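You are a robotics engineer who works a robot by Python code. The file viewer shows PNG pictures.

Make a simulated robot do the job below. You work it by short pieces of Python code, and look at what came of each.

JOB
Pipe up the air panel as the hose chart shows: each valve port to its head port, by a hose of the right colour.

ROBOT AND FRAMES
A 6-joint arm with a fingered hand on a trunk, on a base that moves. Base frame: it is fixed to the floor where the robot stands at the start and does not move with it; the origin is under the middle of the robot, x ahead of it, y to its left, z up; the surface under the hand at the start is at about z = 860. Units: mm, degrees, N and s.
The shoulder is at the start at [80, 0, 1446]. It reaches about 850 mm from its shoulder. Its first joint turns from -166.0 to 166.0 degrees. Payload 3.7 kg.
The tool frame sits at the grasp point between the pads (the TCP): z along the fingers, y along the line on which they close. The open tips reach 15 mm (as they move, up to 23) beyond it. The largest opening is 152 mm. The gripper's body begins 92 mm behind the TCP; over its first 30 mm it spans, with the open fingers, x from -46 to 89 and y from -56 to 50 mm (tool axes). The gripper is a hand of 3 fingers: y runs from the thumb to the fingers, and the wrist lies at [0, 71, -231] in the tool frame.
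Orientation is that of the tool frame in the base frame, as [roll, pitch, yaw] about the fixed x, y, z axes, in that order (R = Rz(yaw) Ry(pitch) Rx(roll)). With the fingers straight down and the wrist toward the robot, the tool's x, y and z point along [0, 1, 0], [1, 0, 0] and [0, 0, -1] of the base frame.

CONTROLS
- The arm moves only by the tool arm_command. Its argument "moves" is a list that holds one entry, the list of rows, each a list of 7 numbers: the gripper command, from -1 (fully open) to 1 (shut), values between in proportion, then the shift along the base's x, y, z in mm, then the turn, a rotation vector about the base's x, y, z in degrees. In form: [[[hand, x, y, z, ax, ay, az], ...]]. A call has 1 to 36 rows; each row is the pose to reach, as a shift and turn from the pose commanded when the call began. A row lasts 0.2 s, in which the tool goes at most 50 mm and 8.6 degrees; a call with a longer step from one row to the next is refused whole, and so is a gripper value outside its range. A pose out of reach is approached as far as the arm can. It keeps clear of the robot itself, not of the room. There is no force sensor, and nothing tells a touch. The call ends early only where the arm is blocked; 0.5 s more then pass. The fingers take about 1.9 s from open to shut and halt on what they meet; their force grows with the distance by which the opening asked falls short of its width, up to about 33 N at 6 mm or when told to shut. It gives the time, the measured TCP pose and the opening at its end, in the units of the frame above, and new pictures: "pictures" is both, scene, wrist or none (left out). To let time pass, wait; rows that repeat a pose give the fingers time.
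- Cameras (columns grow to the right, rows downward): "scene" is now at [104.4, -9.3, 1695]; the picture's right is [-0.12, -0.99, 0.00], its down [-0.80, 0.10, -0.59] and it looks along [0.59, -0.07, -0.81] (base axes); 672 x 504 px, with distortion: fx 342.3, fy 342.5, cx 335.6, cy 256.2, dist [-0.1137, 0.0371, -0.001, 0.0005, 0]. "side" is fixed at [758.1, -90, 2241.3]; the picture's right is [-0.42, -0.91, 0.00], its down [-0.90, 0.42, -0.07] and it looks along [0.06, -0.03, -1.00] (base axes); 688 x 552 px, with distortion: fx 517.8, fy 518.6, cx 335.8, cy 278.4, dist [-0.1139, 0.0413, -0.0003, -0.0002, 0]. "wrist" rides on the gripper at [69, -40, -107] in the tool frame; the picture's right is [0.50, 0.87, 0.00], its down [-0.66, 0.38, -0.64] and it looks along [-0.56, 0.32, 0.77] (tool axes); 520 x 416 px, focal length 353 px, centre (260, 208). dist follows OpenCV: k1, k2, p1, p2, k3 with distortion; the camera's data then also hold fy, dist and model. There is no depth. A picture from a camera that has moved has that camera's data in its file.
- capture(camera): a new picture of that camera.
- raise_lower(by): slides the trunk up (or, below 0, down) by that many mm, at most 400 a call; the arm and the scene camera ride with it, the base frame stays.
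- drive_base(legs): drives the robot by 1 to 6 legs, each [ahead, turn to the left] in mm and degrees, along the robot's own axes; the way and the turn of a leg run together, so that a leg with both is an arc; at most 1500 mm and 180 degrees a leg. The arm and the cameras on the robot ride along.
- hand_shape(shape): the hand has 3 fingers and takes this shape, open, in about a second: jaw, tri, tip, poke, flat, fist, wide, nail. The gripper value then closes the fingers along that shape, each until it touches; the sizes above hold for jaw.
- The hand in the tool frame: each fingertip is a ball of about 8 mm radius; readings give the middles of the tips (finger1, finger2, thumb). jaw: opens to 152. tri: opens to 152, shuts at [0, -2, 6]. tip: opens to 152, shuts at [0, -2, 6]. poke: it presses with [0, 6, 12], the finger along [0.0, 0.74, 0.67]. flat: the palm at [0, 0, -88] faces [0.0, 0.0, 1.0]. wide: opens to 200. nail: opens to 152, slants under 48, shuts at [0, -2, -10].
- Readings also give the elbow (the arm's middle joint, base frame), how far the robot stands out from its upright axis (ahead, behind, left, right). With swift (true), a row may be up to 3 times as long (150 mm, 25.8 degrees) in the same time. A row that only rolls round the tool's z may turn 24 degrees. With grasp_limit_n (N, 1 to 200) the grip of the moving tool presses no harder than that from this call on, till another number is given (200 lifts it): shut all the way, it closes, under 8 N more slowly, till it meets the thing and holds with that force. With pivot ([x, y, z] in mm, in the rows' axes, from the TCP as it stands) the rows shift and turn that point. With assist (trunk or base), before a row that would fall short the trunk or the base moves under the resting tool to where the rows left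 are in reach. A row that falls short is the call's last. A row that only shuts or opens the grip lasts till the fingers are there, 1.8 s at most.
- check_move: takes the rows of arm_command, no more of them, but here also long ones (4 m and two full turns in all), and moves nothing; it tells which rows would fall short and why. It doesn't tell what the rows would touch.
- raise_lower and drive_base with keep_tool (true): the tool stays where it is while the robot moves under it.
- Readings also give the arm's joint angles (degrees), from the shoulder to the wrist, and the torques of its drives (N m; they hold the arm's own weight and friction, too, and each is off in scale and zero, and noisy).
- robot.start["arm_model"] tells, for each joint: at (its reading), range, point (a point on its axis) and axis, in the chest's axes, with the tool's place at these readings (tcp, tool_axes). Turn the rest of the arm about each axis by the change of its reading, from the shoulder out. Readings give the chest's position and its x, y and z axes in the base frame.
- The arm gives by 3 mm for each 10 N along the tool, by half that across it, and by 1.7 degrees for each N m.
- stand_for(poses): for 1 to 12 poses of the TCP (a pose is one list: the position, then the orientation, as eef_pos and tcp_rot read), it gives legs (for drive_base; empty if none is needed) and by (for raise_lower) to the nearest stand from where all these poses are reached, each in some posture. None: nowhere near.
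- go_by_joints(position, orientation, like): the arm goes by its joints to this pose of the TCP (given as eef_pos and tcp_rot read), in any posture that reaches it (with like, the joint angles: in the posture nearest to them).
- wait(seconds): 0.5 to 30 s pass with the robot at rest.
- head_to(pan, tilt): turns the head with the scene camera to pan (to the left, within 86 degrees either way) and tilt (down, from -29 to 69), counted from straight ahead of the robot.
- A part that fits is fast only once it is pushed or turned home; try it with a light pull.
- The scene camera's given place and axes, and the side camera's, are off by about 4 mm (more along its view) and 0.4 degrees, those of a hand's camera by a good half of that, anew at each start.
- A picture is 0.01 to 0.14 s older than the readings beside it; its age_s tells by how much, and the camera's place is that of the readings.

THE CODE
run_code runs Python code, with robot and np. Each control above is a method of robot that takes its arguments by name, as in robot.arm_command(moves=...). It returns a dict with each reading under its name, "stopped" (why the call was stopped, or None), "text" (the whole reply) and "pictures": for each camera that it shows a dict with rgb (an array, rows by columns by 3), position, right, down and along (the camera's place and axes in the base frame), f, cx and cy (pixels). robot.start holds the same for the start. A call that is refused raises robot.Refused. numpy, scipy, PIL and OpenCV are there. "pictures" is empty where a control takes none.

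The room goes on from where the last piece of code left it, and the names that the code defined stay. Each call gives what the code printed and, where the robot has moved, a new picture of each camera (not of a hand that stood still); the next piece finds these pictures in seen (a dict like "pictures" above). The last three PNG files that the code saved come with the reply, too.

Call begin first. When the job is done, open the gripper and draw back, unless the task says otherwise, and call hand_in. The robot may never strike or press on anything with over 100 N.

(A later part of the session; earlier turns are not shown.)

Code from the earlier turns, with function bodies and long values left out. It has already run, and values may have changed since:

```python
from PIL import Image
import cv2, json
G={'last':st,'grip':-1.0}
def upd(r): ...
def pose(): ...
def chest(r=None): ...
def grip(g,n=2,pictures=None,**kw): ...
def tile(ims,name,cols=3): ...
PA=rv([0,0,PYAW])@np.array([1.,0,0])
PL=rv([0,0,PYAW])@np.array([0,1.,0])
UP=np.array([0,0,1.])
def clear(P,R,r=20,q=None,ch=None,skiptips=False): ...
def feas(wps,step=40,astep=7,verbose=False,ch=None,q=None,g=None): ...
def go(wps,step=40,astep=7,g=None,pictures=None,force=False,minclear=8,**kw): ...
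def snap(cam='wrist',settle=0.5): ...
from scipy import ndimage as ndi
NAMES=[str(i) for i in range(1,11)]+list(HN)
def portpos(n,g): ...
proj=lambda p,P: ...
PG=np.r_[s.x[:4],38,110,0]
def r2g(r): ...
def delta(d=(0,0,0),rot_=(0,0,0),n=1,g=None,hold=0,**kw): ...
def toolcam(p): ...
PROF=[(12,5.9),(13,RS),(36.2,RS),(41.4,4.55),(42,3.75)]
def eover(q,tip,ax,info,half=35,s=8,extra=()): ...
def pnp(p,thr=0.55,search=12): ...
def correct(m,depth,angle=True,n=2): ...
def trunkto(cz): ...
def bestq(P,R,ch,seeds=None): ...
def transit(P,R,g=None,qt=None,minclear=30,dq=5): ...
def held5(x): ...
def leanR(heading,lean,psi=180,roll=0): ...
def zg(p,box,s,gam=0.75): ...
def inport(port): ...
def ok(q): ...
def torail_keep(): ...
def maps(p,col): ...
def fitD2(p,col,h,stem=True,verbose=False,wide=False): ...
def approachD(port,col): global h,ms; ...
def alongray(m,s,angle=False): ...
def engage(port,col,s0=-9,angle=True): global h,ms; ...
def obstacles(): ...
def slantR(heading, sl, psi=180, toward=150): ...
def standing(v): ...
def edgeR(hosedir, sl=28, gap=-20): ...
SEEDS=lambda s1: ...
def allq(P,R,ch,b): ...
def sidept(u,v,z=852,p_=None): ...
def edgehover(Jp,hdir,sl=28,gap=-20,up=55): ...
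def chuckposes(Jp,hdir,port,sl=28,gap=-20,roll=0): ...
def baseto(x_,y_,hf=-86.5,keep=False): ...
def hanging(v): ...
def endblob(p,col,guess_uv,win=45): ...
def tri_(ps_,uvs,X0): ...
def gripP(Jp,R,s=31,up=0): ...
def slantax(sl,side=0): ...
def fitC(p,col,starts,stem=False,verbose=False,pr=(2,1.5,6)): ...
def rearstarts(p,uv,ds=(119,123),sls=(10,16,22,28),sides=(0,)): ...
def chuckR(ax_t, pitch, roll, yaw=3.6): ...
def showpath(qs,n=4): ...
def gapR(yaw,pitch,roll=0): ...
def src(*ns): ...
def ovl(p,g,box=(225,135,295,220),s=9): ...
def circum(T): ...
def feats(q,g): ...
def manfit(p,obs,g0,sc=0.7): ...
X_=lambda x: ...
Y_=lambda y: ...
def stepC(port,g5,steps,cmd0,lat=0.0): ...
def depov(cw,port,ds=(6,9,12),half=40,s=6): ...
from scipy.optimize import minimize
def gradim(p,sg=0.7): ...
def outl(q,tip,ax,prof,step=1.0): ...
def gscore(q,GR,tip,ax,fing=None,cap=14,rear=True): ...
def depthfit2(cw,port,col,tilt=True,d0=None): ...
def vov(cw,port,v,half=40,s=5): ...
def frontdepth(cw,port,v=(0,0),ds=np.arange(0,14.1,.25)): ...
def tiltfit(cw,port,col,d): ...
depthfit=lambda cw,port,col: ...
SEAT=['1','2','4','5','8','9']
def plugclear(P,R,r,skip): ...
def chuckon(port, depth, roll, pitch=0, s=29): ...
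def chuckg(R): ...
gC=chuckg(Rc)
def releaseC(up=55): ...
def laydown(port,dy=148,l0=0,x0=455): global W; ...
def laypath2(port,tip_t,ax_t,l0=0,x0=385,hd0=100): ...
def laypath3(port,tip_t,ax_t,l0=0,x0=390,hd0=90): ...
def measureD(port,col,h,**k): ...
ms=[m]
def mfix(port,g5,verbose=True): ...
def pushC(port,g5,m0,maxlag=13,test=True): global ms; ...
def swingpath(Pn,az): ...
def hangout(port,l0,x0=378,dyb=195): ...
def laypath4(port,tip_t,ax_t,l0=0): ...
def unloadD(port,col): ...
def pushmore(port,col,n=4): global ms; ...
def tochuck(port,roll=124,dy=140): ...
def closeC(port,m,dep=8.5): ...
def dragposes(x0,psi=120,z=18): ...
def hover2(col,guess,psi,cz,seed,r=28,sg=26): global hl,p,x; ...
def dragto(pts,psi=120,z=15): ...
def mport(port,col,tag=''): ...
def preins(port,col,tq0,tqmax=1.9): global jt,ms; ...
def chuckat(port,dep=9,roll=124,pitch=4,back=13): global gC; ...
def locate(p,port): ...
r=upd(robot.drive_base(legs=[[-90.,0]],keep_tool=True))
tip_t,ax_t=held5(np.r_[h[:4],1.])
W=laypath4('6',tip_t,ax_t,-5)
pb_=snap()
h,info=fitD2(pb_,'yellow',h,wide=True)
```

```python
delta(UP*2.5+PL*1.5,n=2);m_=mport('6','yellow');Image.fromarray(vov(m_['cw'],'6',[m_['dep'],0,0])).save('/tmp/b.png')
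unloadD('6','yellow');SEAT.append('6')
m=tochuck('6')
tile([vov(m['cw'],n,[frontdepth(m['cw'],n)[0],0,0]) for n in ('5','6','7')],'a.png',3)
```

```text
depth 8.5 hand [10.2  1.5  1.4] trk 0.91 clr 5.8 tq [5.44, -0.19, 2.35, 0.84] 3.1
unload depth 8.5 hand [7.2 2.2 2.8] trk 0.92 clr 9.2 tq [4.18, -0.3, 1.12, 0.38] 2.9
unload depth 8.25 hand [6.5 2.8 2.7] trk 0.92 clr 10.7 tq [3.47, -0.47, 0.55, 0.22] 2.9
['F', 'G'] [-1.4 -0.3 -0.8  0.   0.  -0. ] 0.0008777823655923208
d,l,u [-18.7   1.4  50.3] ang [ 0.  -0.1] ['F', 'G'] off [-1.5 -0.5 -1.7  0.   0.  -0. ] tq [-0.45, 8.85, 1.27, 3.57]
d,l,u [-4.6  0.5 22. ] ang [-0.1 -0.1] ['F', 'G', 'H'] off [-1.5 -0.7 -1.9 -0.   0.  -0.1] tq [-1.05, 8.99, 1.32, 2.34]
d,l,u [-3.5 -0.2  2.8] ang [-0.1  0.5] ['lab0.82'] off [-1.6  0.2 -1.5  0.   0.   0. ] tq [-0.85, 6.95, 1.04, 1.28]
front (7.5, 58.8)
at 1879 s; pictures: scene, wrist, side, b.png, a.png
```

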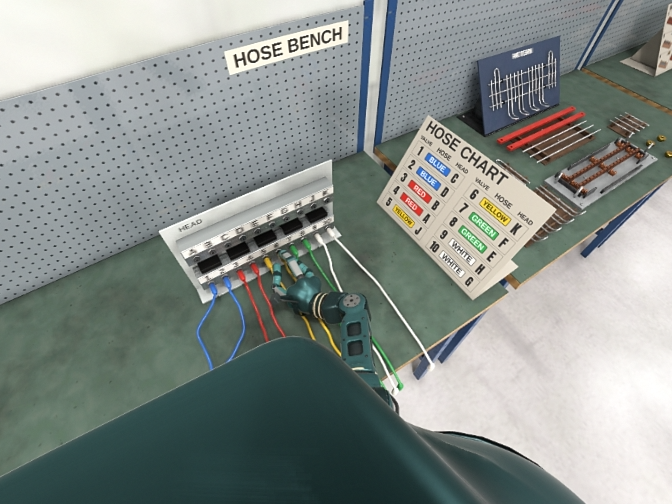

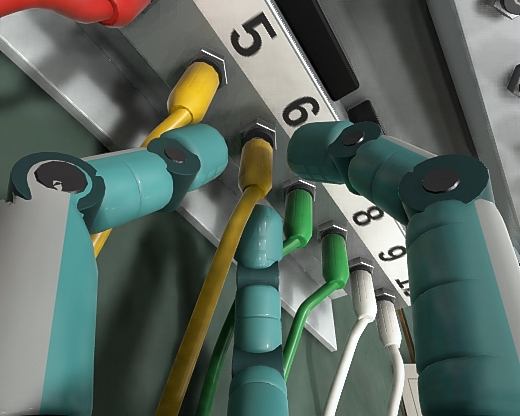

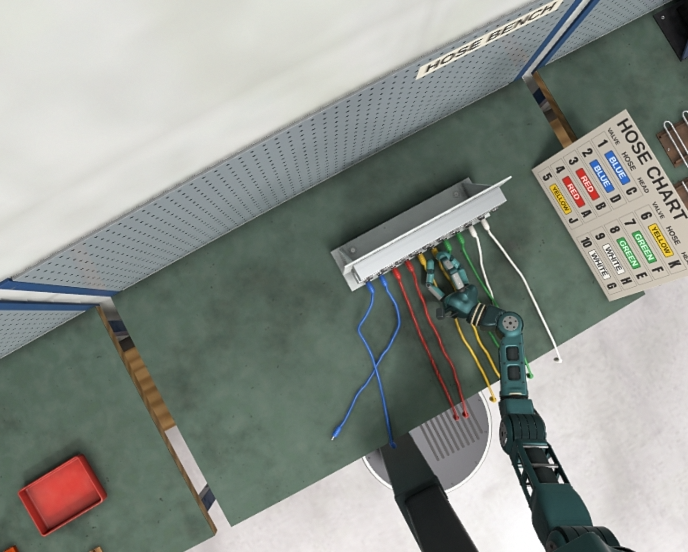

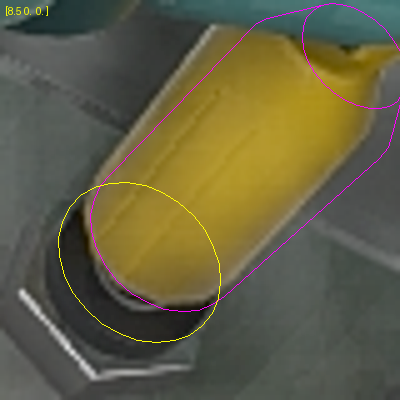

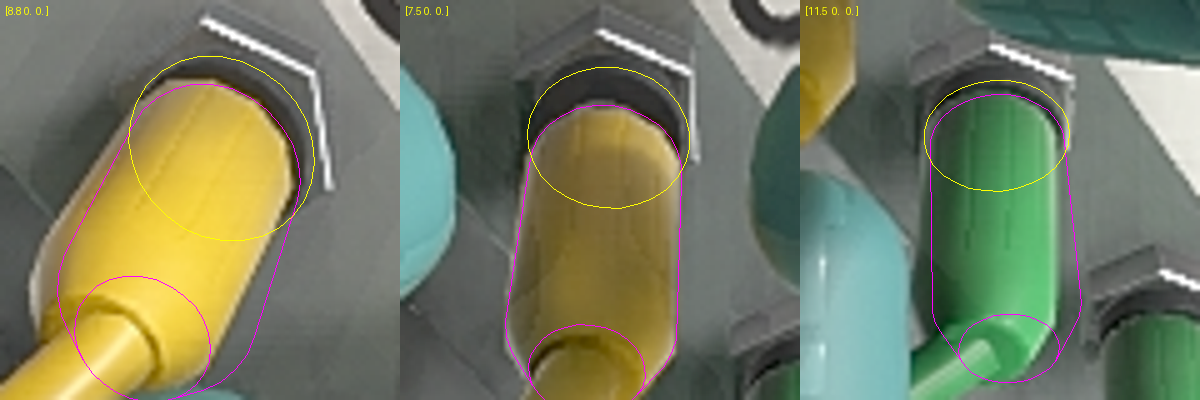

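```python
grip(r2g(17.5),2);m=mfix('6',gC);print(frontdepth(m['cw'],'5'))
delta(PA*11.5,n=3);m=mfix('6',gC);print(frontdepth(m['cw'],'6'),frontdepth(m['cw'],'5'))
Image.fromarray(zg(m['p'],(150,30,350,250),4)).save('/tmp/a.png')
```

```text
d,l,u [-6.2  0.4  0.7] ang [-0.1  0.2] ['lab0.82'] off [-1.5 -0.9 -1.2  0.   0.   0. ] tq [-0.9, 9.83, 1.05, 2.57]
(8.5, 43.8)
d,l,u [ 2.   0.5 -1.6] ang [ 0.  -0.1] ['lab0.81'] off [-1.5 -1.2 -1.3  0.   0.   0. ] tq [-2.19, 12.66, 1.18, 3.5]
(8.0, 33.8) (8.75, 42.6)
at 1883 s; pictures: scene, wrist, side, a.png
```

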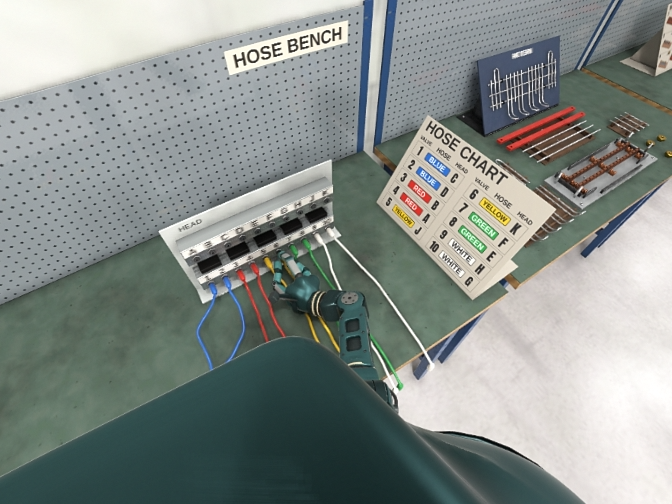

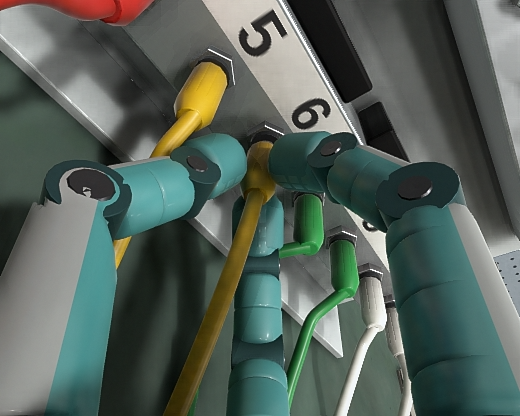

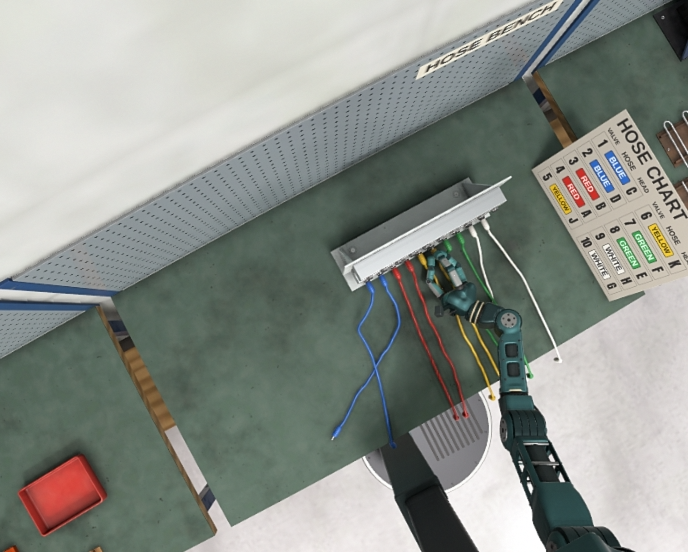

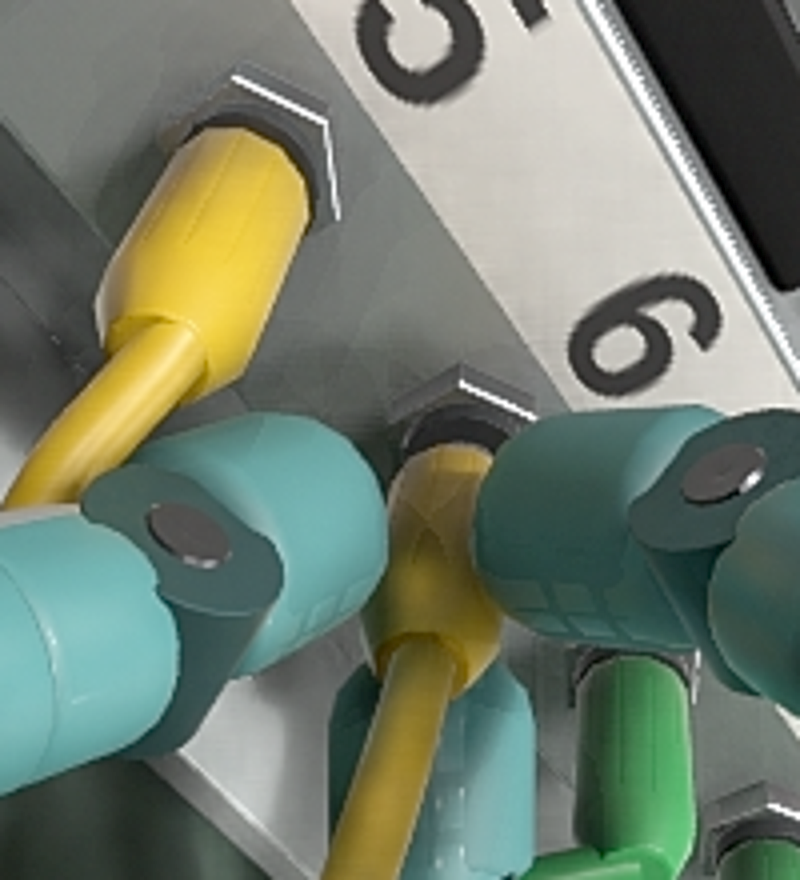

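```python
grip(r2g(19.5),2);m=mfix('6',gC)
correct(m,7.8,angle=False);m=mfix('6',gC);print(frontdepth(m['cw'],'6'))
if np.abs(m['e']-[7.8,0,0]).max()<2.3:
    delta(-PL*m['e'][1]*.5-UP*m['e'][2]*.5,n=1)
    grip(1,3,grasp_limit_n=5);grip(1,3,grasp_limit_n=22);m2=mfix('6',gC);print(frontdepth(m2['cw'],'6'),G['last']['fingertips'])
    if np.abs(m2['e'][1:]).max()<1.4: print(pushC('6',gC,m2))
```

```text
d,l,u [ 2.3  0.8 -0.1] ang [ 0.1 -0. ] ['lab0.79'] off [-1.5 -0.1 -0.1  0.   0.   0. ] tq [-1.64, 10.98, 1.26, 2.81]
d,l,u [ 7.   1.  -0.7] ang [ 0.3 -0.1] ['lab0.81'] off [-1.6  0.7 -1.   0.   0.   0. ] tq [-1.03, 12.88, 1.17, 3.7]
(8.0, 35.3)
d,l,u [ 8.5 -0.2 -1.5] ang [ 0.1 -0.2] ['lab0.79'] off [-1.5 -0.2 -0.2  0.   0.   0. ] tq [-1.89, 12.0, 0.66, 3.63]
(8.25, 27.4) [[11.3, 6.7, 5.7], [-10.9, 6.5, 6.0], [0.3, -10.8, 6.1]]
at 1889 s; pictures: scene, wrist, side
```

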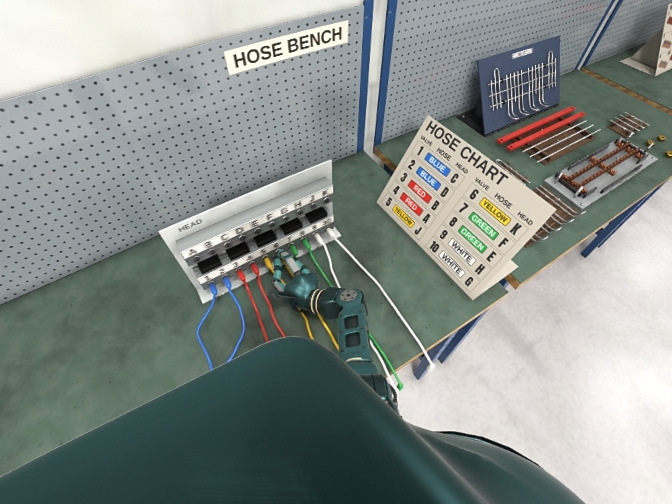

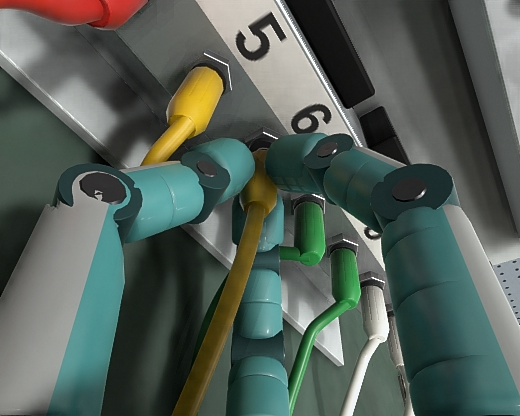

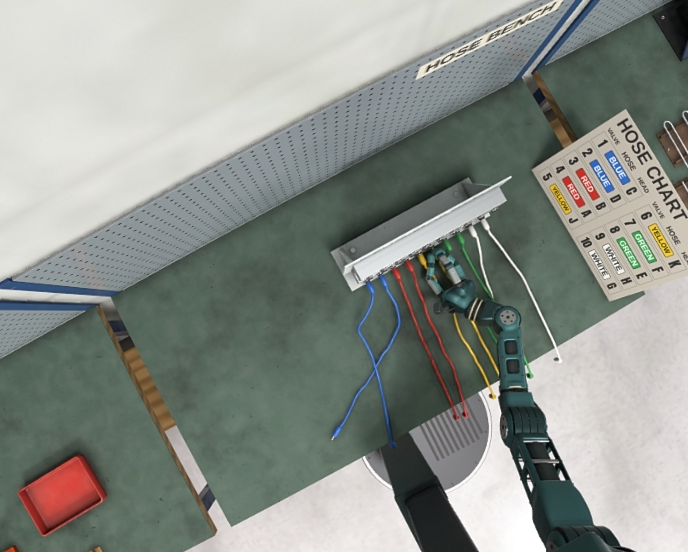

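```python
delta(UP*1.0,n=1);m2=mfix('6',gC);print(pushC('6',gC,m2))
```

```text
d,l,u [ 9.3 -0.7 -1.4] ang [ 0.2 -0.3] ['lab0.79'] off [-1.5 -0.1 -0.   0.   0.   0. ] tq [-1.79, 12.89, 1.43, 4.38]
cmd 11.8 d,l,u [ 9.5 -0.4 -1.3] ang [ 0.1 -0.4] 1 tq [-2.47, 14.57, 1.43, 4.69, 1.52, 0.3, -0.23] tips [5.7 6.  6.1]
cmd 14.3 d,l,u [ 9.7 -0.3 -1.4] ang [ 0.1 -0.3] 1 tq [-2.96, 16.7, 1.14, 4.92, 1.71, 0.67, -0.24] tips [5.7 6.  6.1]
cmd 16.8 d,l,u [10.2 -0.1 -1.4] ang [ 0.  -0.3] 1 tq [-4.17, 16.93, 0.98, 5.65, 1.74, 0.7, -0.19] tips [5.7 6.  6.1]
cmd 19.3 d,l,u [11.5 -0.2 -1.7] ang [ 0.1 -0.2] 1 tq [-3.58, 17.64, 0.97, 5.98, 1.79, 0.82, -0.08] tips [4.7 6.  6.1]
cmd 21.8 d,l,u [14.6 -0.5 -1.6] ang [ 0.1 -0.3] 1 tq [-3.25, 18.2, 0.84, 5.84, 1.63, 1.04, -0.14] tips [4.7 6.  6.1]
cmd 23.3 d,l,u [15.  -0.3 -1.6] ang [ 0.1 -0.4] 1 tq [-4.12, 17.62, 1.17, 5.9, 1.68, 0.93, -0.13] tips [4.7 6.  6.1]
cmd 14.6 d,l,u [15.5 -0.7 -1.6] ang [ 0.  -0.4] 1 tq [-2.16, 12.61, 1.79, 3.79, 1.41, -0.06, -0.33] tips [4.7 6.  6.1]
cmd 9.1 d,l,u [12.4 -0.2 -0.3] ang [ 0.1 -0.2] 1 tq [-0.28, 11.28, 1.01, 3.85, 1.48, -0.25, -0.37] tips [5.7 6.  6.1]
cmd 13.6 d,l,u [12.7 -0.2 -0.3] ang [ 0.1 -0.2] 1 tq [-2.08, 13.94, 0.8, 5.11, 1.61, 0.18, -0.31] tips [5.7 6.  6.1]
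front [8.5, 8.5, 8.5, 8.5, 9.0, 11.75, 12.5, 12.75, 11.75, 11.75]
True
at 1901 s; pictures: scene, wrist, side, a.png
```

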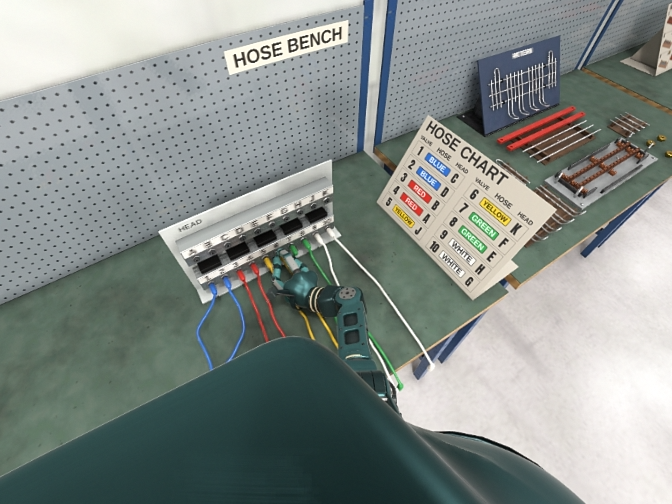

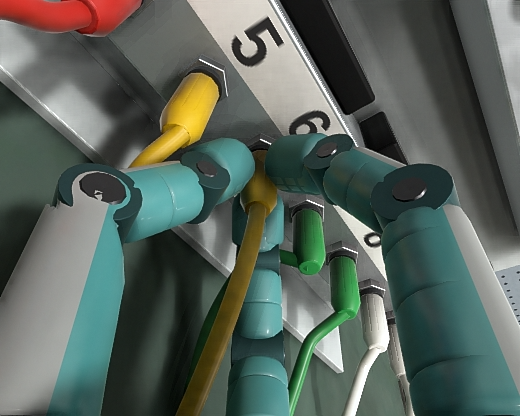

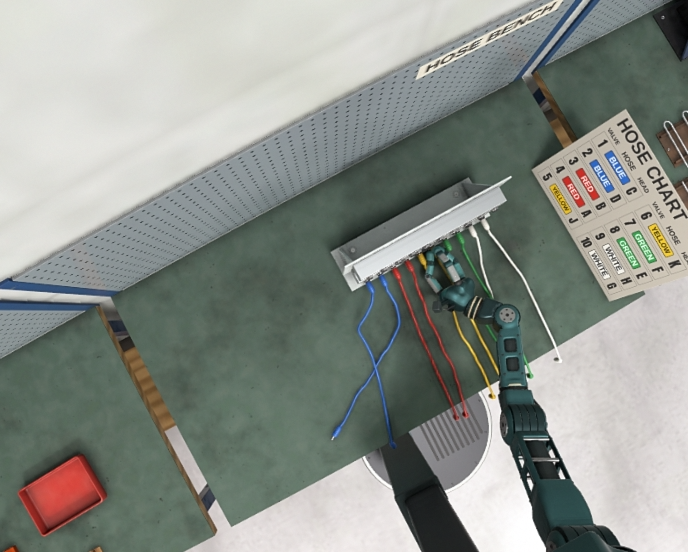

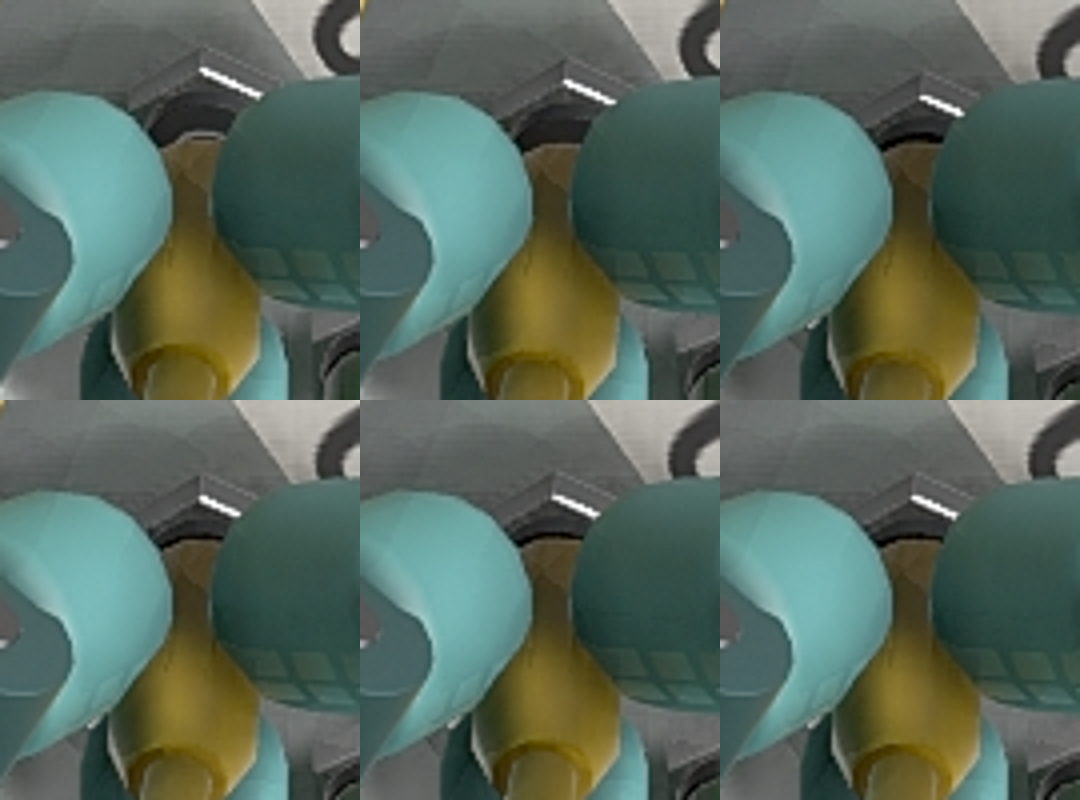

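```python
mm=stepC('6',gC,[6,-5],ms[-1]['cmd'])
grip(r2g(19),3,grasp_limit_n=200);delta(-PA*18,n=3);m1=mfix('6',gC);delta(-PA*12+UP*18,n=3);grip(r2g(24),2);delta(-PA*10+UP*25,n=3)
m=mfix('6',gC);print([(n,frontdepth(m['cw'],n)) for n in ('4','5','6','7','8')])
tile([vov(m['cw'],n,[frontdepth(m['cw'],n)[0],0,0]) for n in ('4','5','7')],'a.png',3)
```

```text
cmd 19.6 d,l,u [15.  -0.7 -0.9] ang [ 0.1 -0.2] 1 tq [-2.75, 17.23, 1.34, 5.97, 1.89, 0.76, -0.39] tips [5.7 6.  6.1]
cmd 14.6 d,l,u [14.6 -0.6 -0.8] ang [ 0.1 -0.2] 1 tq [-2.45, 14.49, 0.85, 4.62, 1.64, 0.0, -0.33] tips [5.7 6.  6.1]
d,l,u [-1.1 -0.3  2.2] ang [-0.   0.2] ['lab0.82'] off [-1.5 -1.2 -1.4  0.   0.   0. ] tq [-1.56, 7.99, 1.0, 1.8]
d,l,u [-22.1  -0.9  44.7] ang [-0.1  0.3] ['F', 'G'] off [-1.3 -0.1 -0.5 -0.  -0.   0. ] tq [-1.32, 7.85, 0.31, 2.96]
[('4', (12.25, 59.5)), ('5', (11.5, 59.9)), ('6', (0.0, 0.7)), ('7', (12.5, 47.9)), ('8', (7.75, 4.1))]
at 1913 s; pictures: scene, wrist, side, a.png
```

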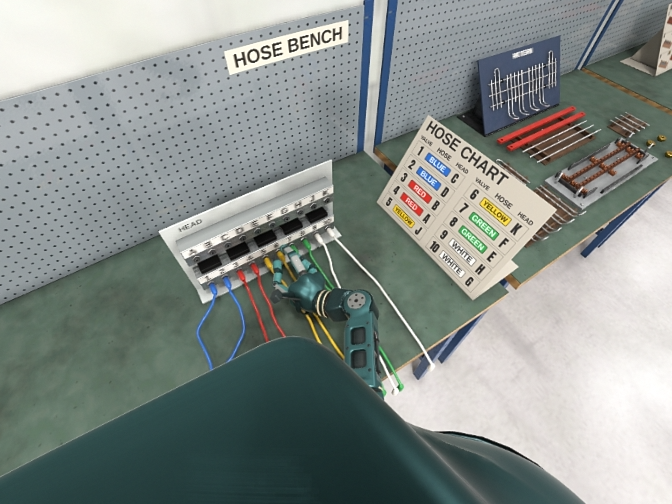

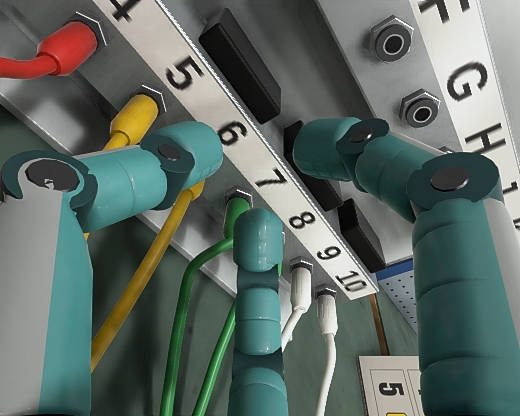

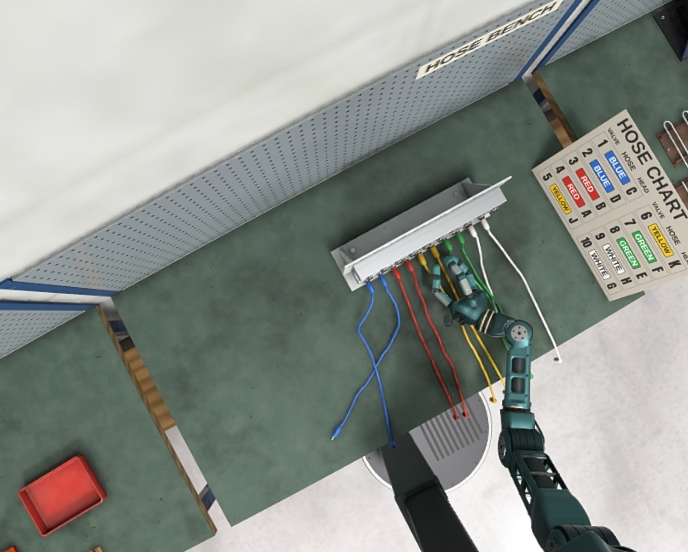

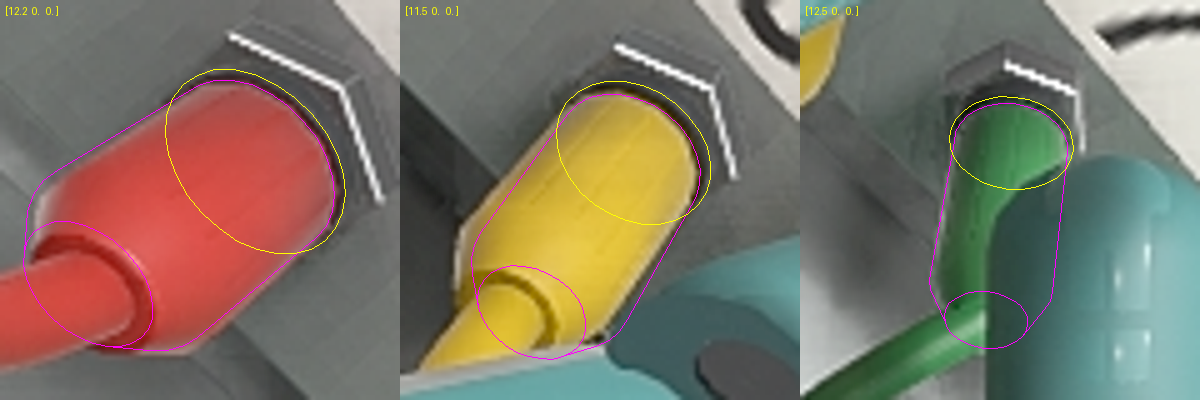

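```python
delta(-PA*70+UP*50,n=3);grip(r2g(45),2)
def svpose(l,back=135,up=75,lean=15,hd_=3.6):
    return portpos('5',PG)+PL*l-PA*back+UP*up,leanR(hd_,lean)
P_,R_=svpose(-230);print(clear(P_,R_,45));qt=bestq(P_,R_,chest(),seeds=[[-75,25,0,90,-33,-84,-110]]);print(qt);transit(P_,R_,qt=qt)
SV=[]
for l in (-230,-155,-80,-5,70,125):
    go([svpose(l)]);p_=snap();cw,names,d_,rms=pnp(p_);SV.append(cw);print(l,names,d_[:3].round(1),[(n,)+frontdepth(cw,n) for n in NAMES if n.isdigit() and (lambda u:20<u[0]<500 and 20<u[1]<400)(proj(cw,portpos(n,PG))[0]) and frontdepth(cw,n)[1]>30])
tile([c_['rgb'] for c_ in SV],'a.png',3)
```

```text
(86.3, 'headfit', 'f2')
[ -59.02   33.54    0.     83.61  -25.95  -83.15 -121.99]
-230 ['G', 'H', 'K'] [ 0.5  3.5 -0.3] [('4', 12.5, 37.1), ('5', 11.75, 56.7), ('6', 12.5, 58.3), ('7', 12.75, 35.2), ('8', 11.75, 50.6), ('9', 9.5, 41.9), ('10', 11.5, 60.0)]
-155 ['F', 'H', 'J', 'K'] [ 0.2  4.1 -0.3] [('2', 11.0, 48.3), ('3', 11.5, 44.0), ('4', 12.25, 43.0), ('5', 11.25, 59.5), ('6', 11.5, 59.7), ('8', 11.5, 58.5), ('9', 10.5, 60.0), ('10', 11.0, 60.0)]
-80 ['C', 'D', 'F', 'G', 'H'] [1.6 3.8 0.5] [('1', 12.5, 39.6), ('2', 11.5, 51.5), ('3', 11.75, 53.4), ('4', 12.5, 51.3), ('5', 8.5, 47.3), ('6', 11.75, 60.0), ('7', 12.25, 55.4), ('8', 11.25, 59.4)]
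-5 ['A', 'B', 'D', 'E', 'F'] [0.1 3.2 0. ] [('1', 12.25, 50.2), ('2', 11.0, 59.2), ('3', 10.5, 49.8), ('4', 12.25, 58.8), ('5', 10.0, 60.0), ('6', 11.5, 60.0)]
70 ['B', 'C', 'D'] [-0.5  3.4  1. ] [('1', 8.25, 35.4), ('2', 11.0, 59.9), ('3', 11.0, 59.9), ('4', 12.0, 59.3)]
125 ['A', 'B'] [-0.4  2.8 -0.4] [('1', 12.0, 59.1), ('2', 10.75, 59.8)]
at 1930 s; pictures: scene, wrist, side, a.png
```

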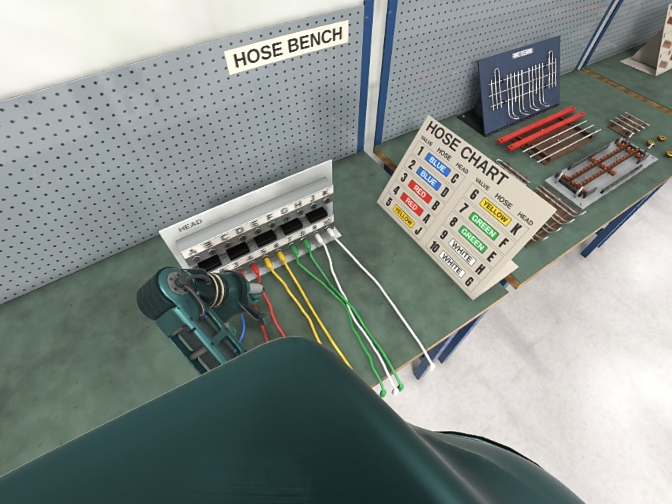

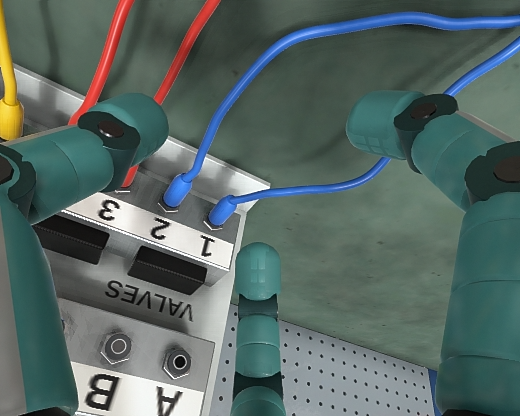

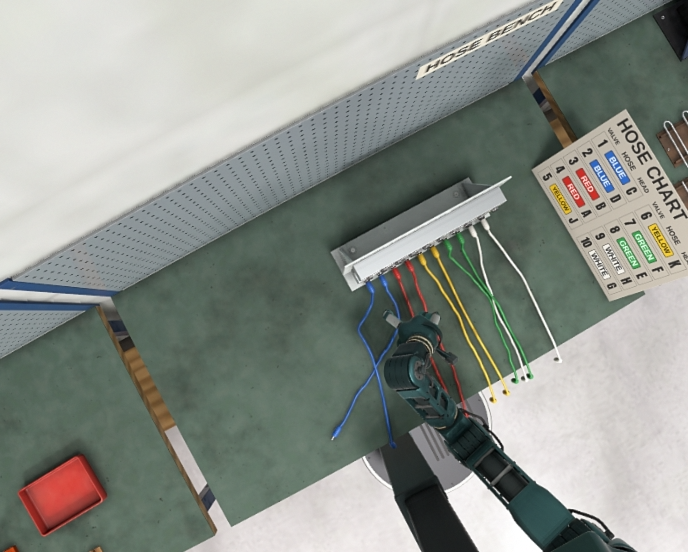

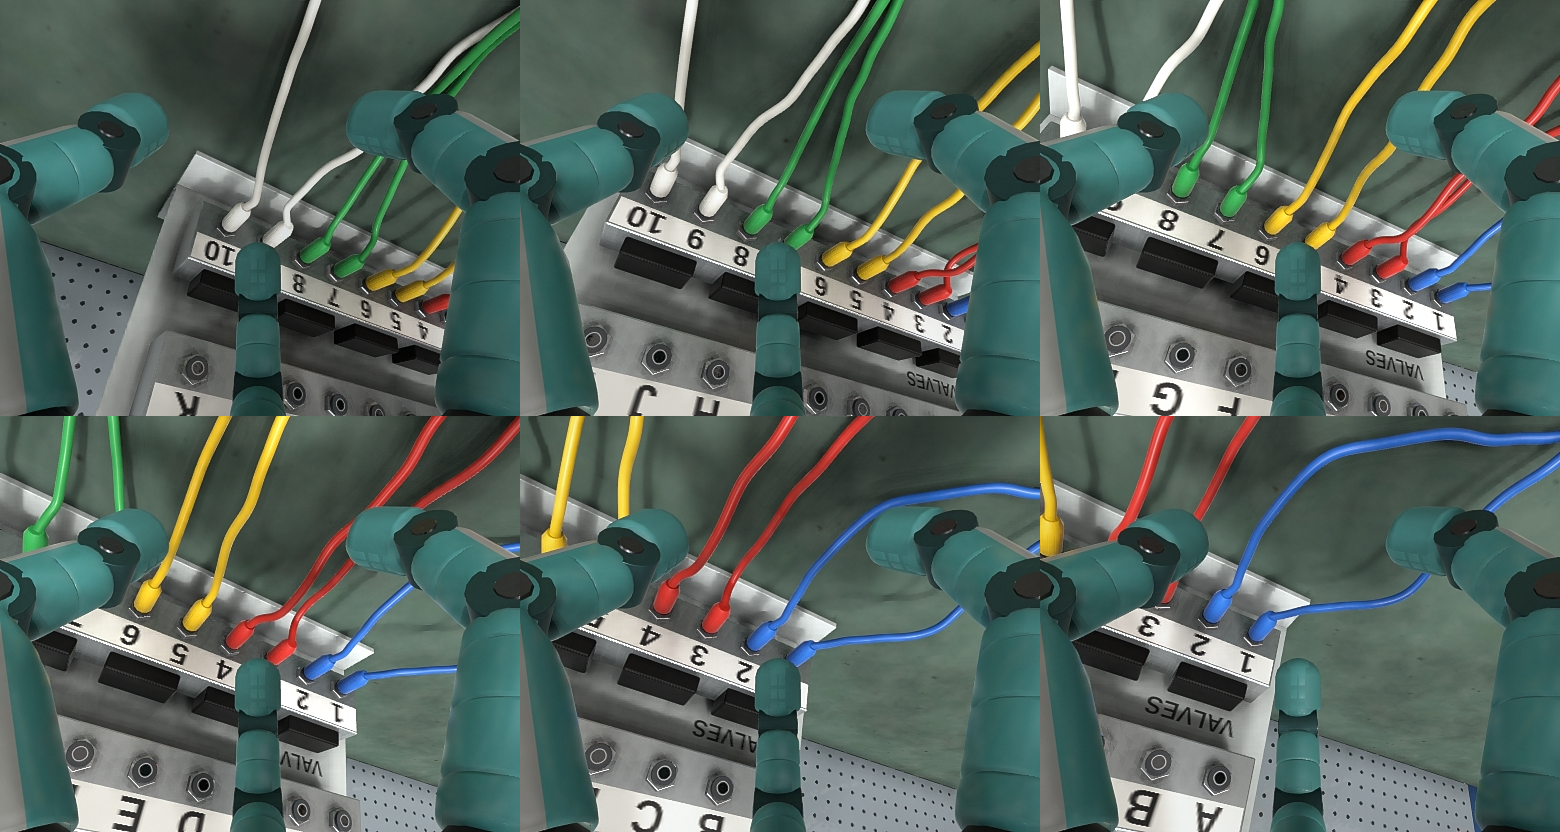

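```python
COL={'1':'blue','2':'blue','3':'red','4':'red','5':'yellow','6':'yellow','7':'green','8':'green','9':'white','10':'white',
     'A':'red','B':'red','C':'blue','D':'blue','E':'green','F':'green','G':'white','H':'white','J':'yellow','K':'yellow'}
def seatfit(views,port,verbose=False):
    f=inport(port);vs=[]
    for cw in views:
        fing=ndi.binary_dilation(fmaskof2(cw),iterations=2);X=portpos(port,PG);uv=proj(cw,np.array([X,X-PA*15,X-PA*30]))
        if (uv.min()<15) or uv[:,0].max()>505 or uv[:,1].max()>400: continue
        if any(fing[int(v)-5:int(v)+6,int(u)-5:int(u)+6].any() for u,v in uv): continue
        im=cv2.GaussianBlur(np.sqrt(cw['rgb'].astype(np.float32).max(-1)/255)*255,(0,0),0.6);vs.append((cw,im,fing))
    if not vs: return None
    def sc(v):
        s=0
        for cw,im,fing in vs:
            tip,ax=f(v);U,N,ds=outl(cw,tip,ax,PROF);N=N*np.sign(((U-U.mean(0))*N).sum(1))[:,None]
            a_=ndi.map_coordinates(im,(U-N*.8).T[::-1],order=1);b_=ndi.map_coordinates(im,(U+N*.8).T[::-1],order=1)
            s+=np.mean(40*np.tanh((a_-b_)/40))
        return s/len(vs)
    b=max((sc([d,a,c]),d,a,c) for d in (8,10,12) for a in (-4,0,4) for c in (-4,0,4,8))
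    s=minimize(lambda v:-sc(v),np.array(b[1:],float),method='Nelder-Mead',options=dict(xatol=.05,fatol=.02,initial_simplex=np.array(b[1:],float)+np.r_[np.zeros((1,3)),np.diag([.8,1.5,1.5])]))
    return s.x,round(-s.fun,1),len(vs),vs
def fmaskof2(p):
    f=maps(p,'blue')[2].astype(np.uint8);f=cv2.morphologyEx(f,cv2.MORPH_OPEN,np.ones((5,5),np.uint8));f=cv2.morphologyEx(f,cv2.MORPH_CLOSE,np.ones((21,21),np.uint8));f[200:,:75]=1;f[200:,445:]=1;f[250:,232:285]=1;return f>0
ims=[]
for n in ('1','2','3','4','5','6','7','8','9','10'):
    r=seatfit(SV,n)
    if r: print(n,r[0].round(1),r[1],r[2]);ims.append(vov(r[3][0][0] if n in('9','10') else r[3][-1][0],n,r[0],half=28,s=5))
tile(ims,'a.png',5)
```

```text
1 [11.9  2.6 -4.6] 18.0 3
2 [11.2 -2.2 -2.3] 21.0 4
3 [11.2  0.8 -4.7] 19.4 3
4 [11.6  2.1 -4.6] 21.9 4
5 [11.6 -1.2  0.4] 26.0 3
6 [12.2 -0.8 -1.5] 30.3 4
7 [12.3  1.1 -0. ] 24.1 2
8 [11.8 -0.3  3.1] 25.8 2
9 [11.8 -1.3  2.8] 34.9 1
10 [12.   0.8 -1.2] 31.9 1
at 1930 s; pictures: a.png
```

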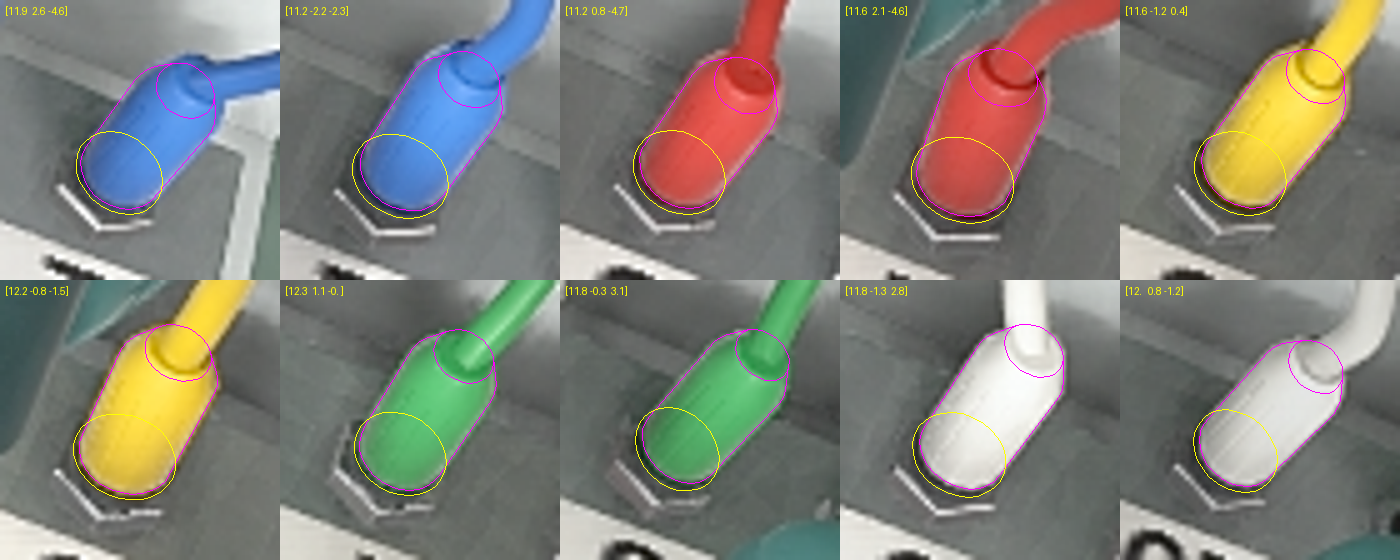

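```python
SV2=[]
for l in (-20,-75):
    P_,R_=svpose(l,back=85,up=50,lean=18);print(clear(P_,R_,45));go([(P_+[-20,0,20],R_),(P_,R_)]);p_=snap();cw,names,d_,rms=pnp(p_);SV2.append(cw);print(l,names,d_[:3].round(1),[(n,)+frontdepth(cw,n) for n in '34567'])
ims=[]
for n in '3456':
    r=seatfit(SV2,n)
    if r: print(n,r[0].round(1),r[1],r[2]);ims+=[vov(v[0],n,r[0],half=36,s=5) for v in r[3]]
tile(ims,'a.png',4)
```

```text
(39.1, 'headfit', 'f2')
-20 ['E', 'F'] [-0.7  3.   0. ] [('3', 11.5, 57.4), ('4', 12.0, 56.1), ('5', 10.0, 60.0), ('6', 11.75, 60.0), ('7', 14.0, -1.0)]
(39.0, 'headfit', 'f2')
-75 ['F', 'G'] [0.7 3.8 0.3] [('3', 11.75, 53.5), ('4', 12.25, 48.2), ('5', 11.25, 59.7), ('6', 12.25, 60.0), ('7', 12.25, 54.3)]
3 [11.3  1.9 -4.6] 17.2 2
4 [12.   1.6 -3.4] 18.9 2
5 [11.4 -1.6  2.8] 29.0 2
6 [12.1 -1.2 -0.4] 31.7 2
at 1934 s; pictures: scene, wrist, side, a.png
```

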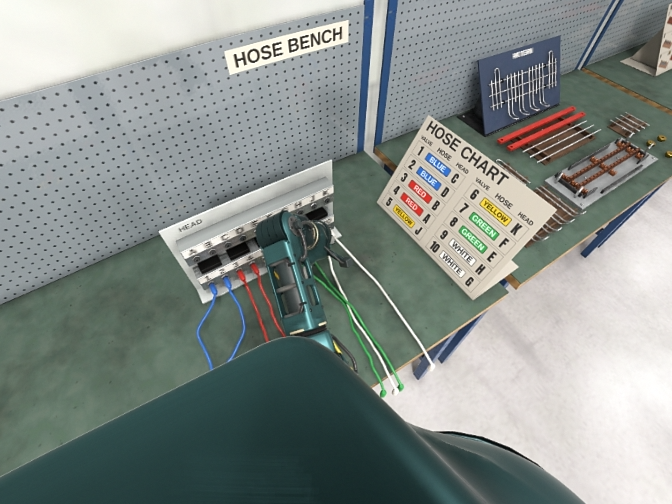

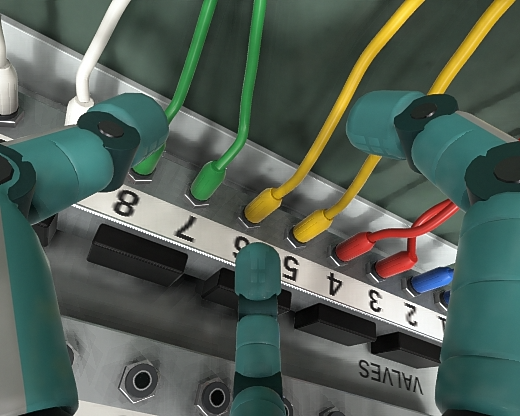

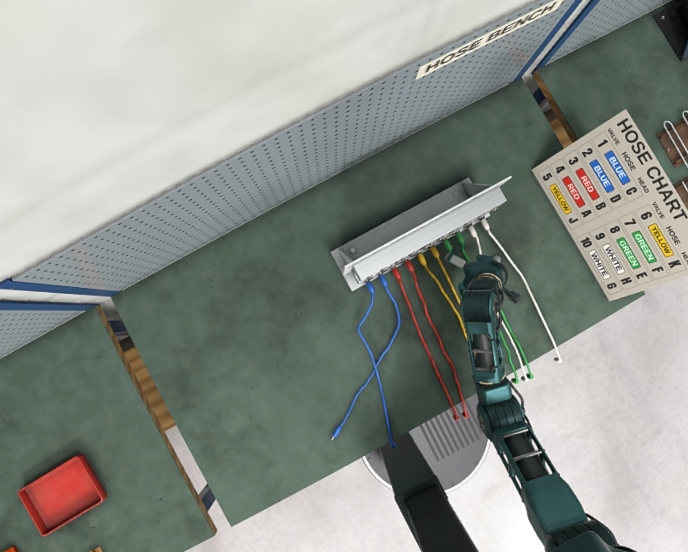

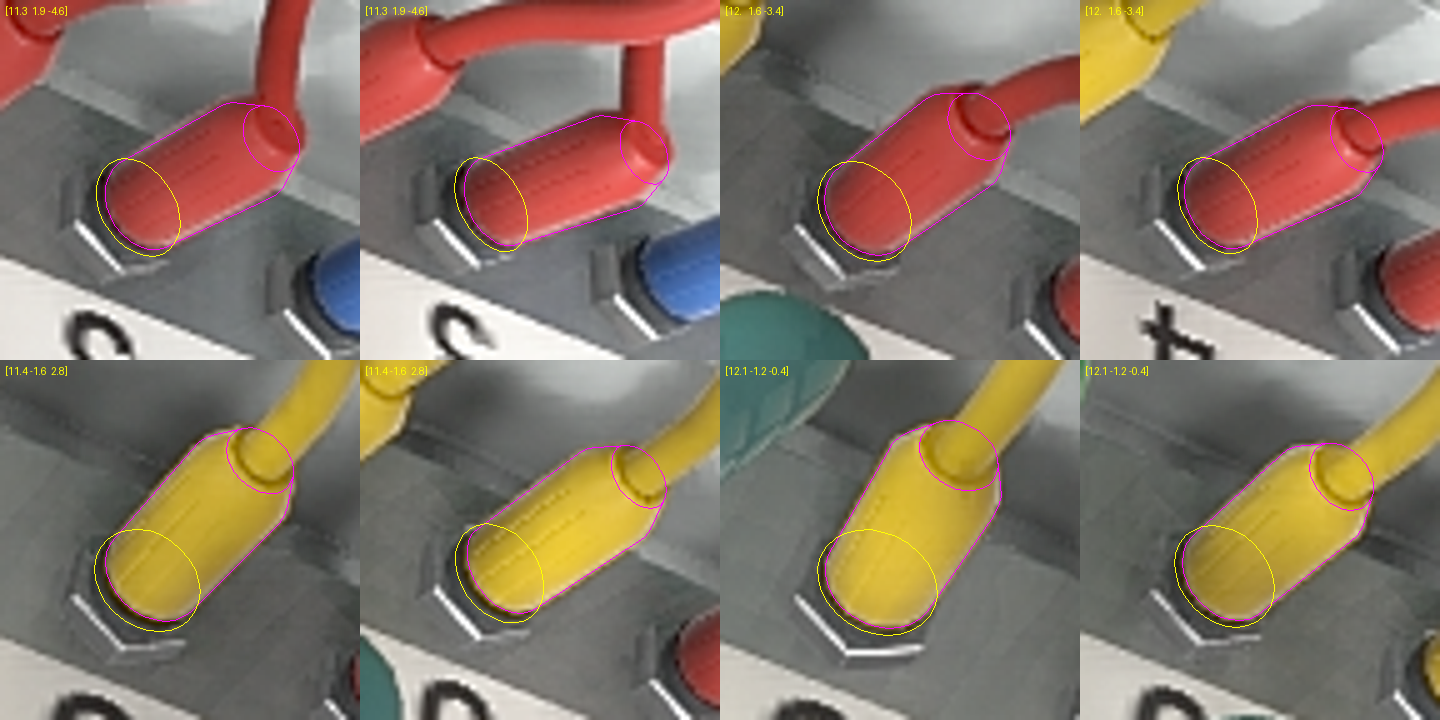

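```python
delta(-PA*50+UP*30,n=3);grip(r2g(22),2)
Pc,Rc=chuckon('5',11.5,132,8);Pp=Pc-PA*60+UP*70;print(clear(Pc,Rc,20),plugclear(Pc,Rc,20,'5'))
qt=bestq(Pp,Rc,chest(),seeds=[[-65,10,0,70,74,-59,-28]]);transit(Pp,Rc,qt=qt)
pa_=snap();cw,names,d_,rms=pnp(pa_);print(names,d_.round(1),rms);G['off']=d_[:3].copy()
m=chuckat('5',11.5,132,8,back=8)
tile([vov(m['cw'],n,[frontdepth(m['cw'],n)[0],0,0]) for n in ('4','5','6')],'a.png',3)
```

```text
(18.1, 'valveblk', 'f1tip') (-3.4, '4', 'th')
['E', 'F'] [-0.6  0.3 -1.1 -0.   0.   0. ] 0.002358841948222621
d,l,u [-17.8   0.1  51.5] ang [-0.1  0.1] ['E', 'F'] off [-0.9 -1.3 -0.2  0.1 -0.  -0. ] tq [-0.91, 7.86, 1.26, 3.42]
d,l,u [ 3.2  0.8 21. ] ang [ 0.1 -0.2] ['lab0.84'] off [-0.8 -0.5 -1.1  0.   0.   0. ] tq [-1.05, 9.44, 0.97, 3.32]
d,l,u [ 2.8 -0.5 -0.6] ang [ 0.2 -0.2] ['lab0.70'] off [-0.7 -1.3 -1.8  0.   0.   0. ] tq [-0.76, 8.05, 0.82, 3.21]
front (9.75, 27.7)
at 1948 s; pictures: scene, wrist, side, a.png
```

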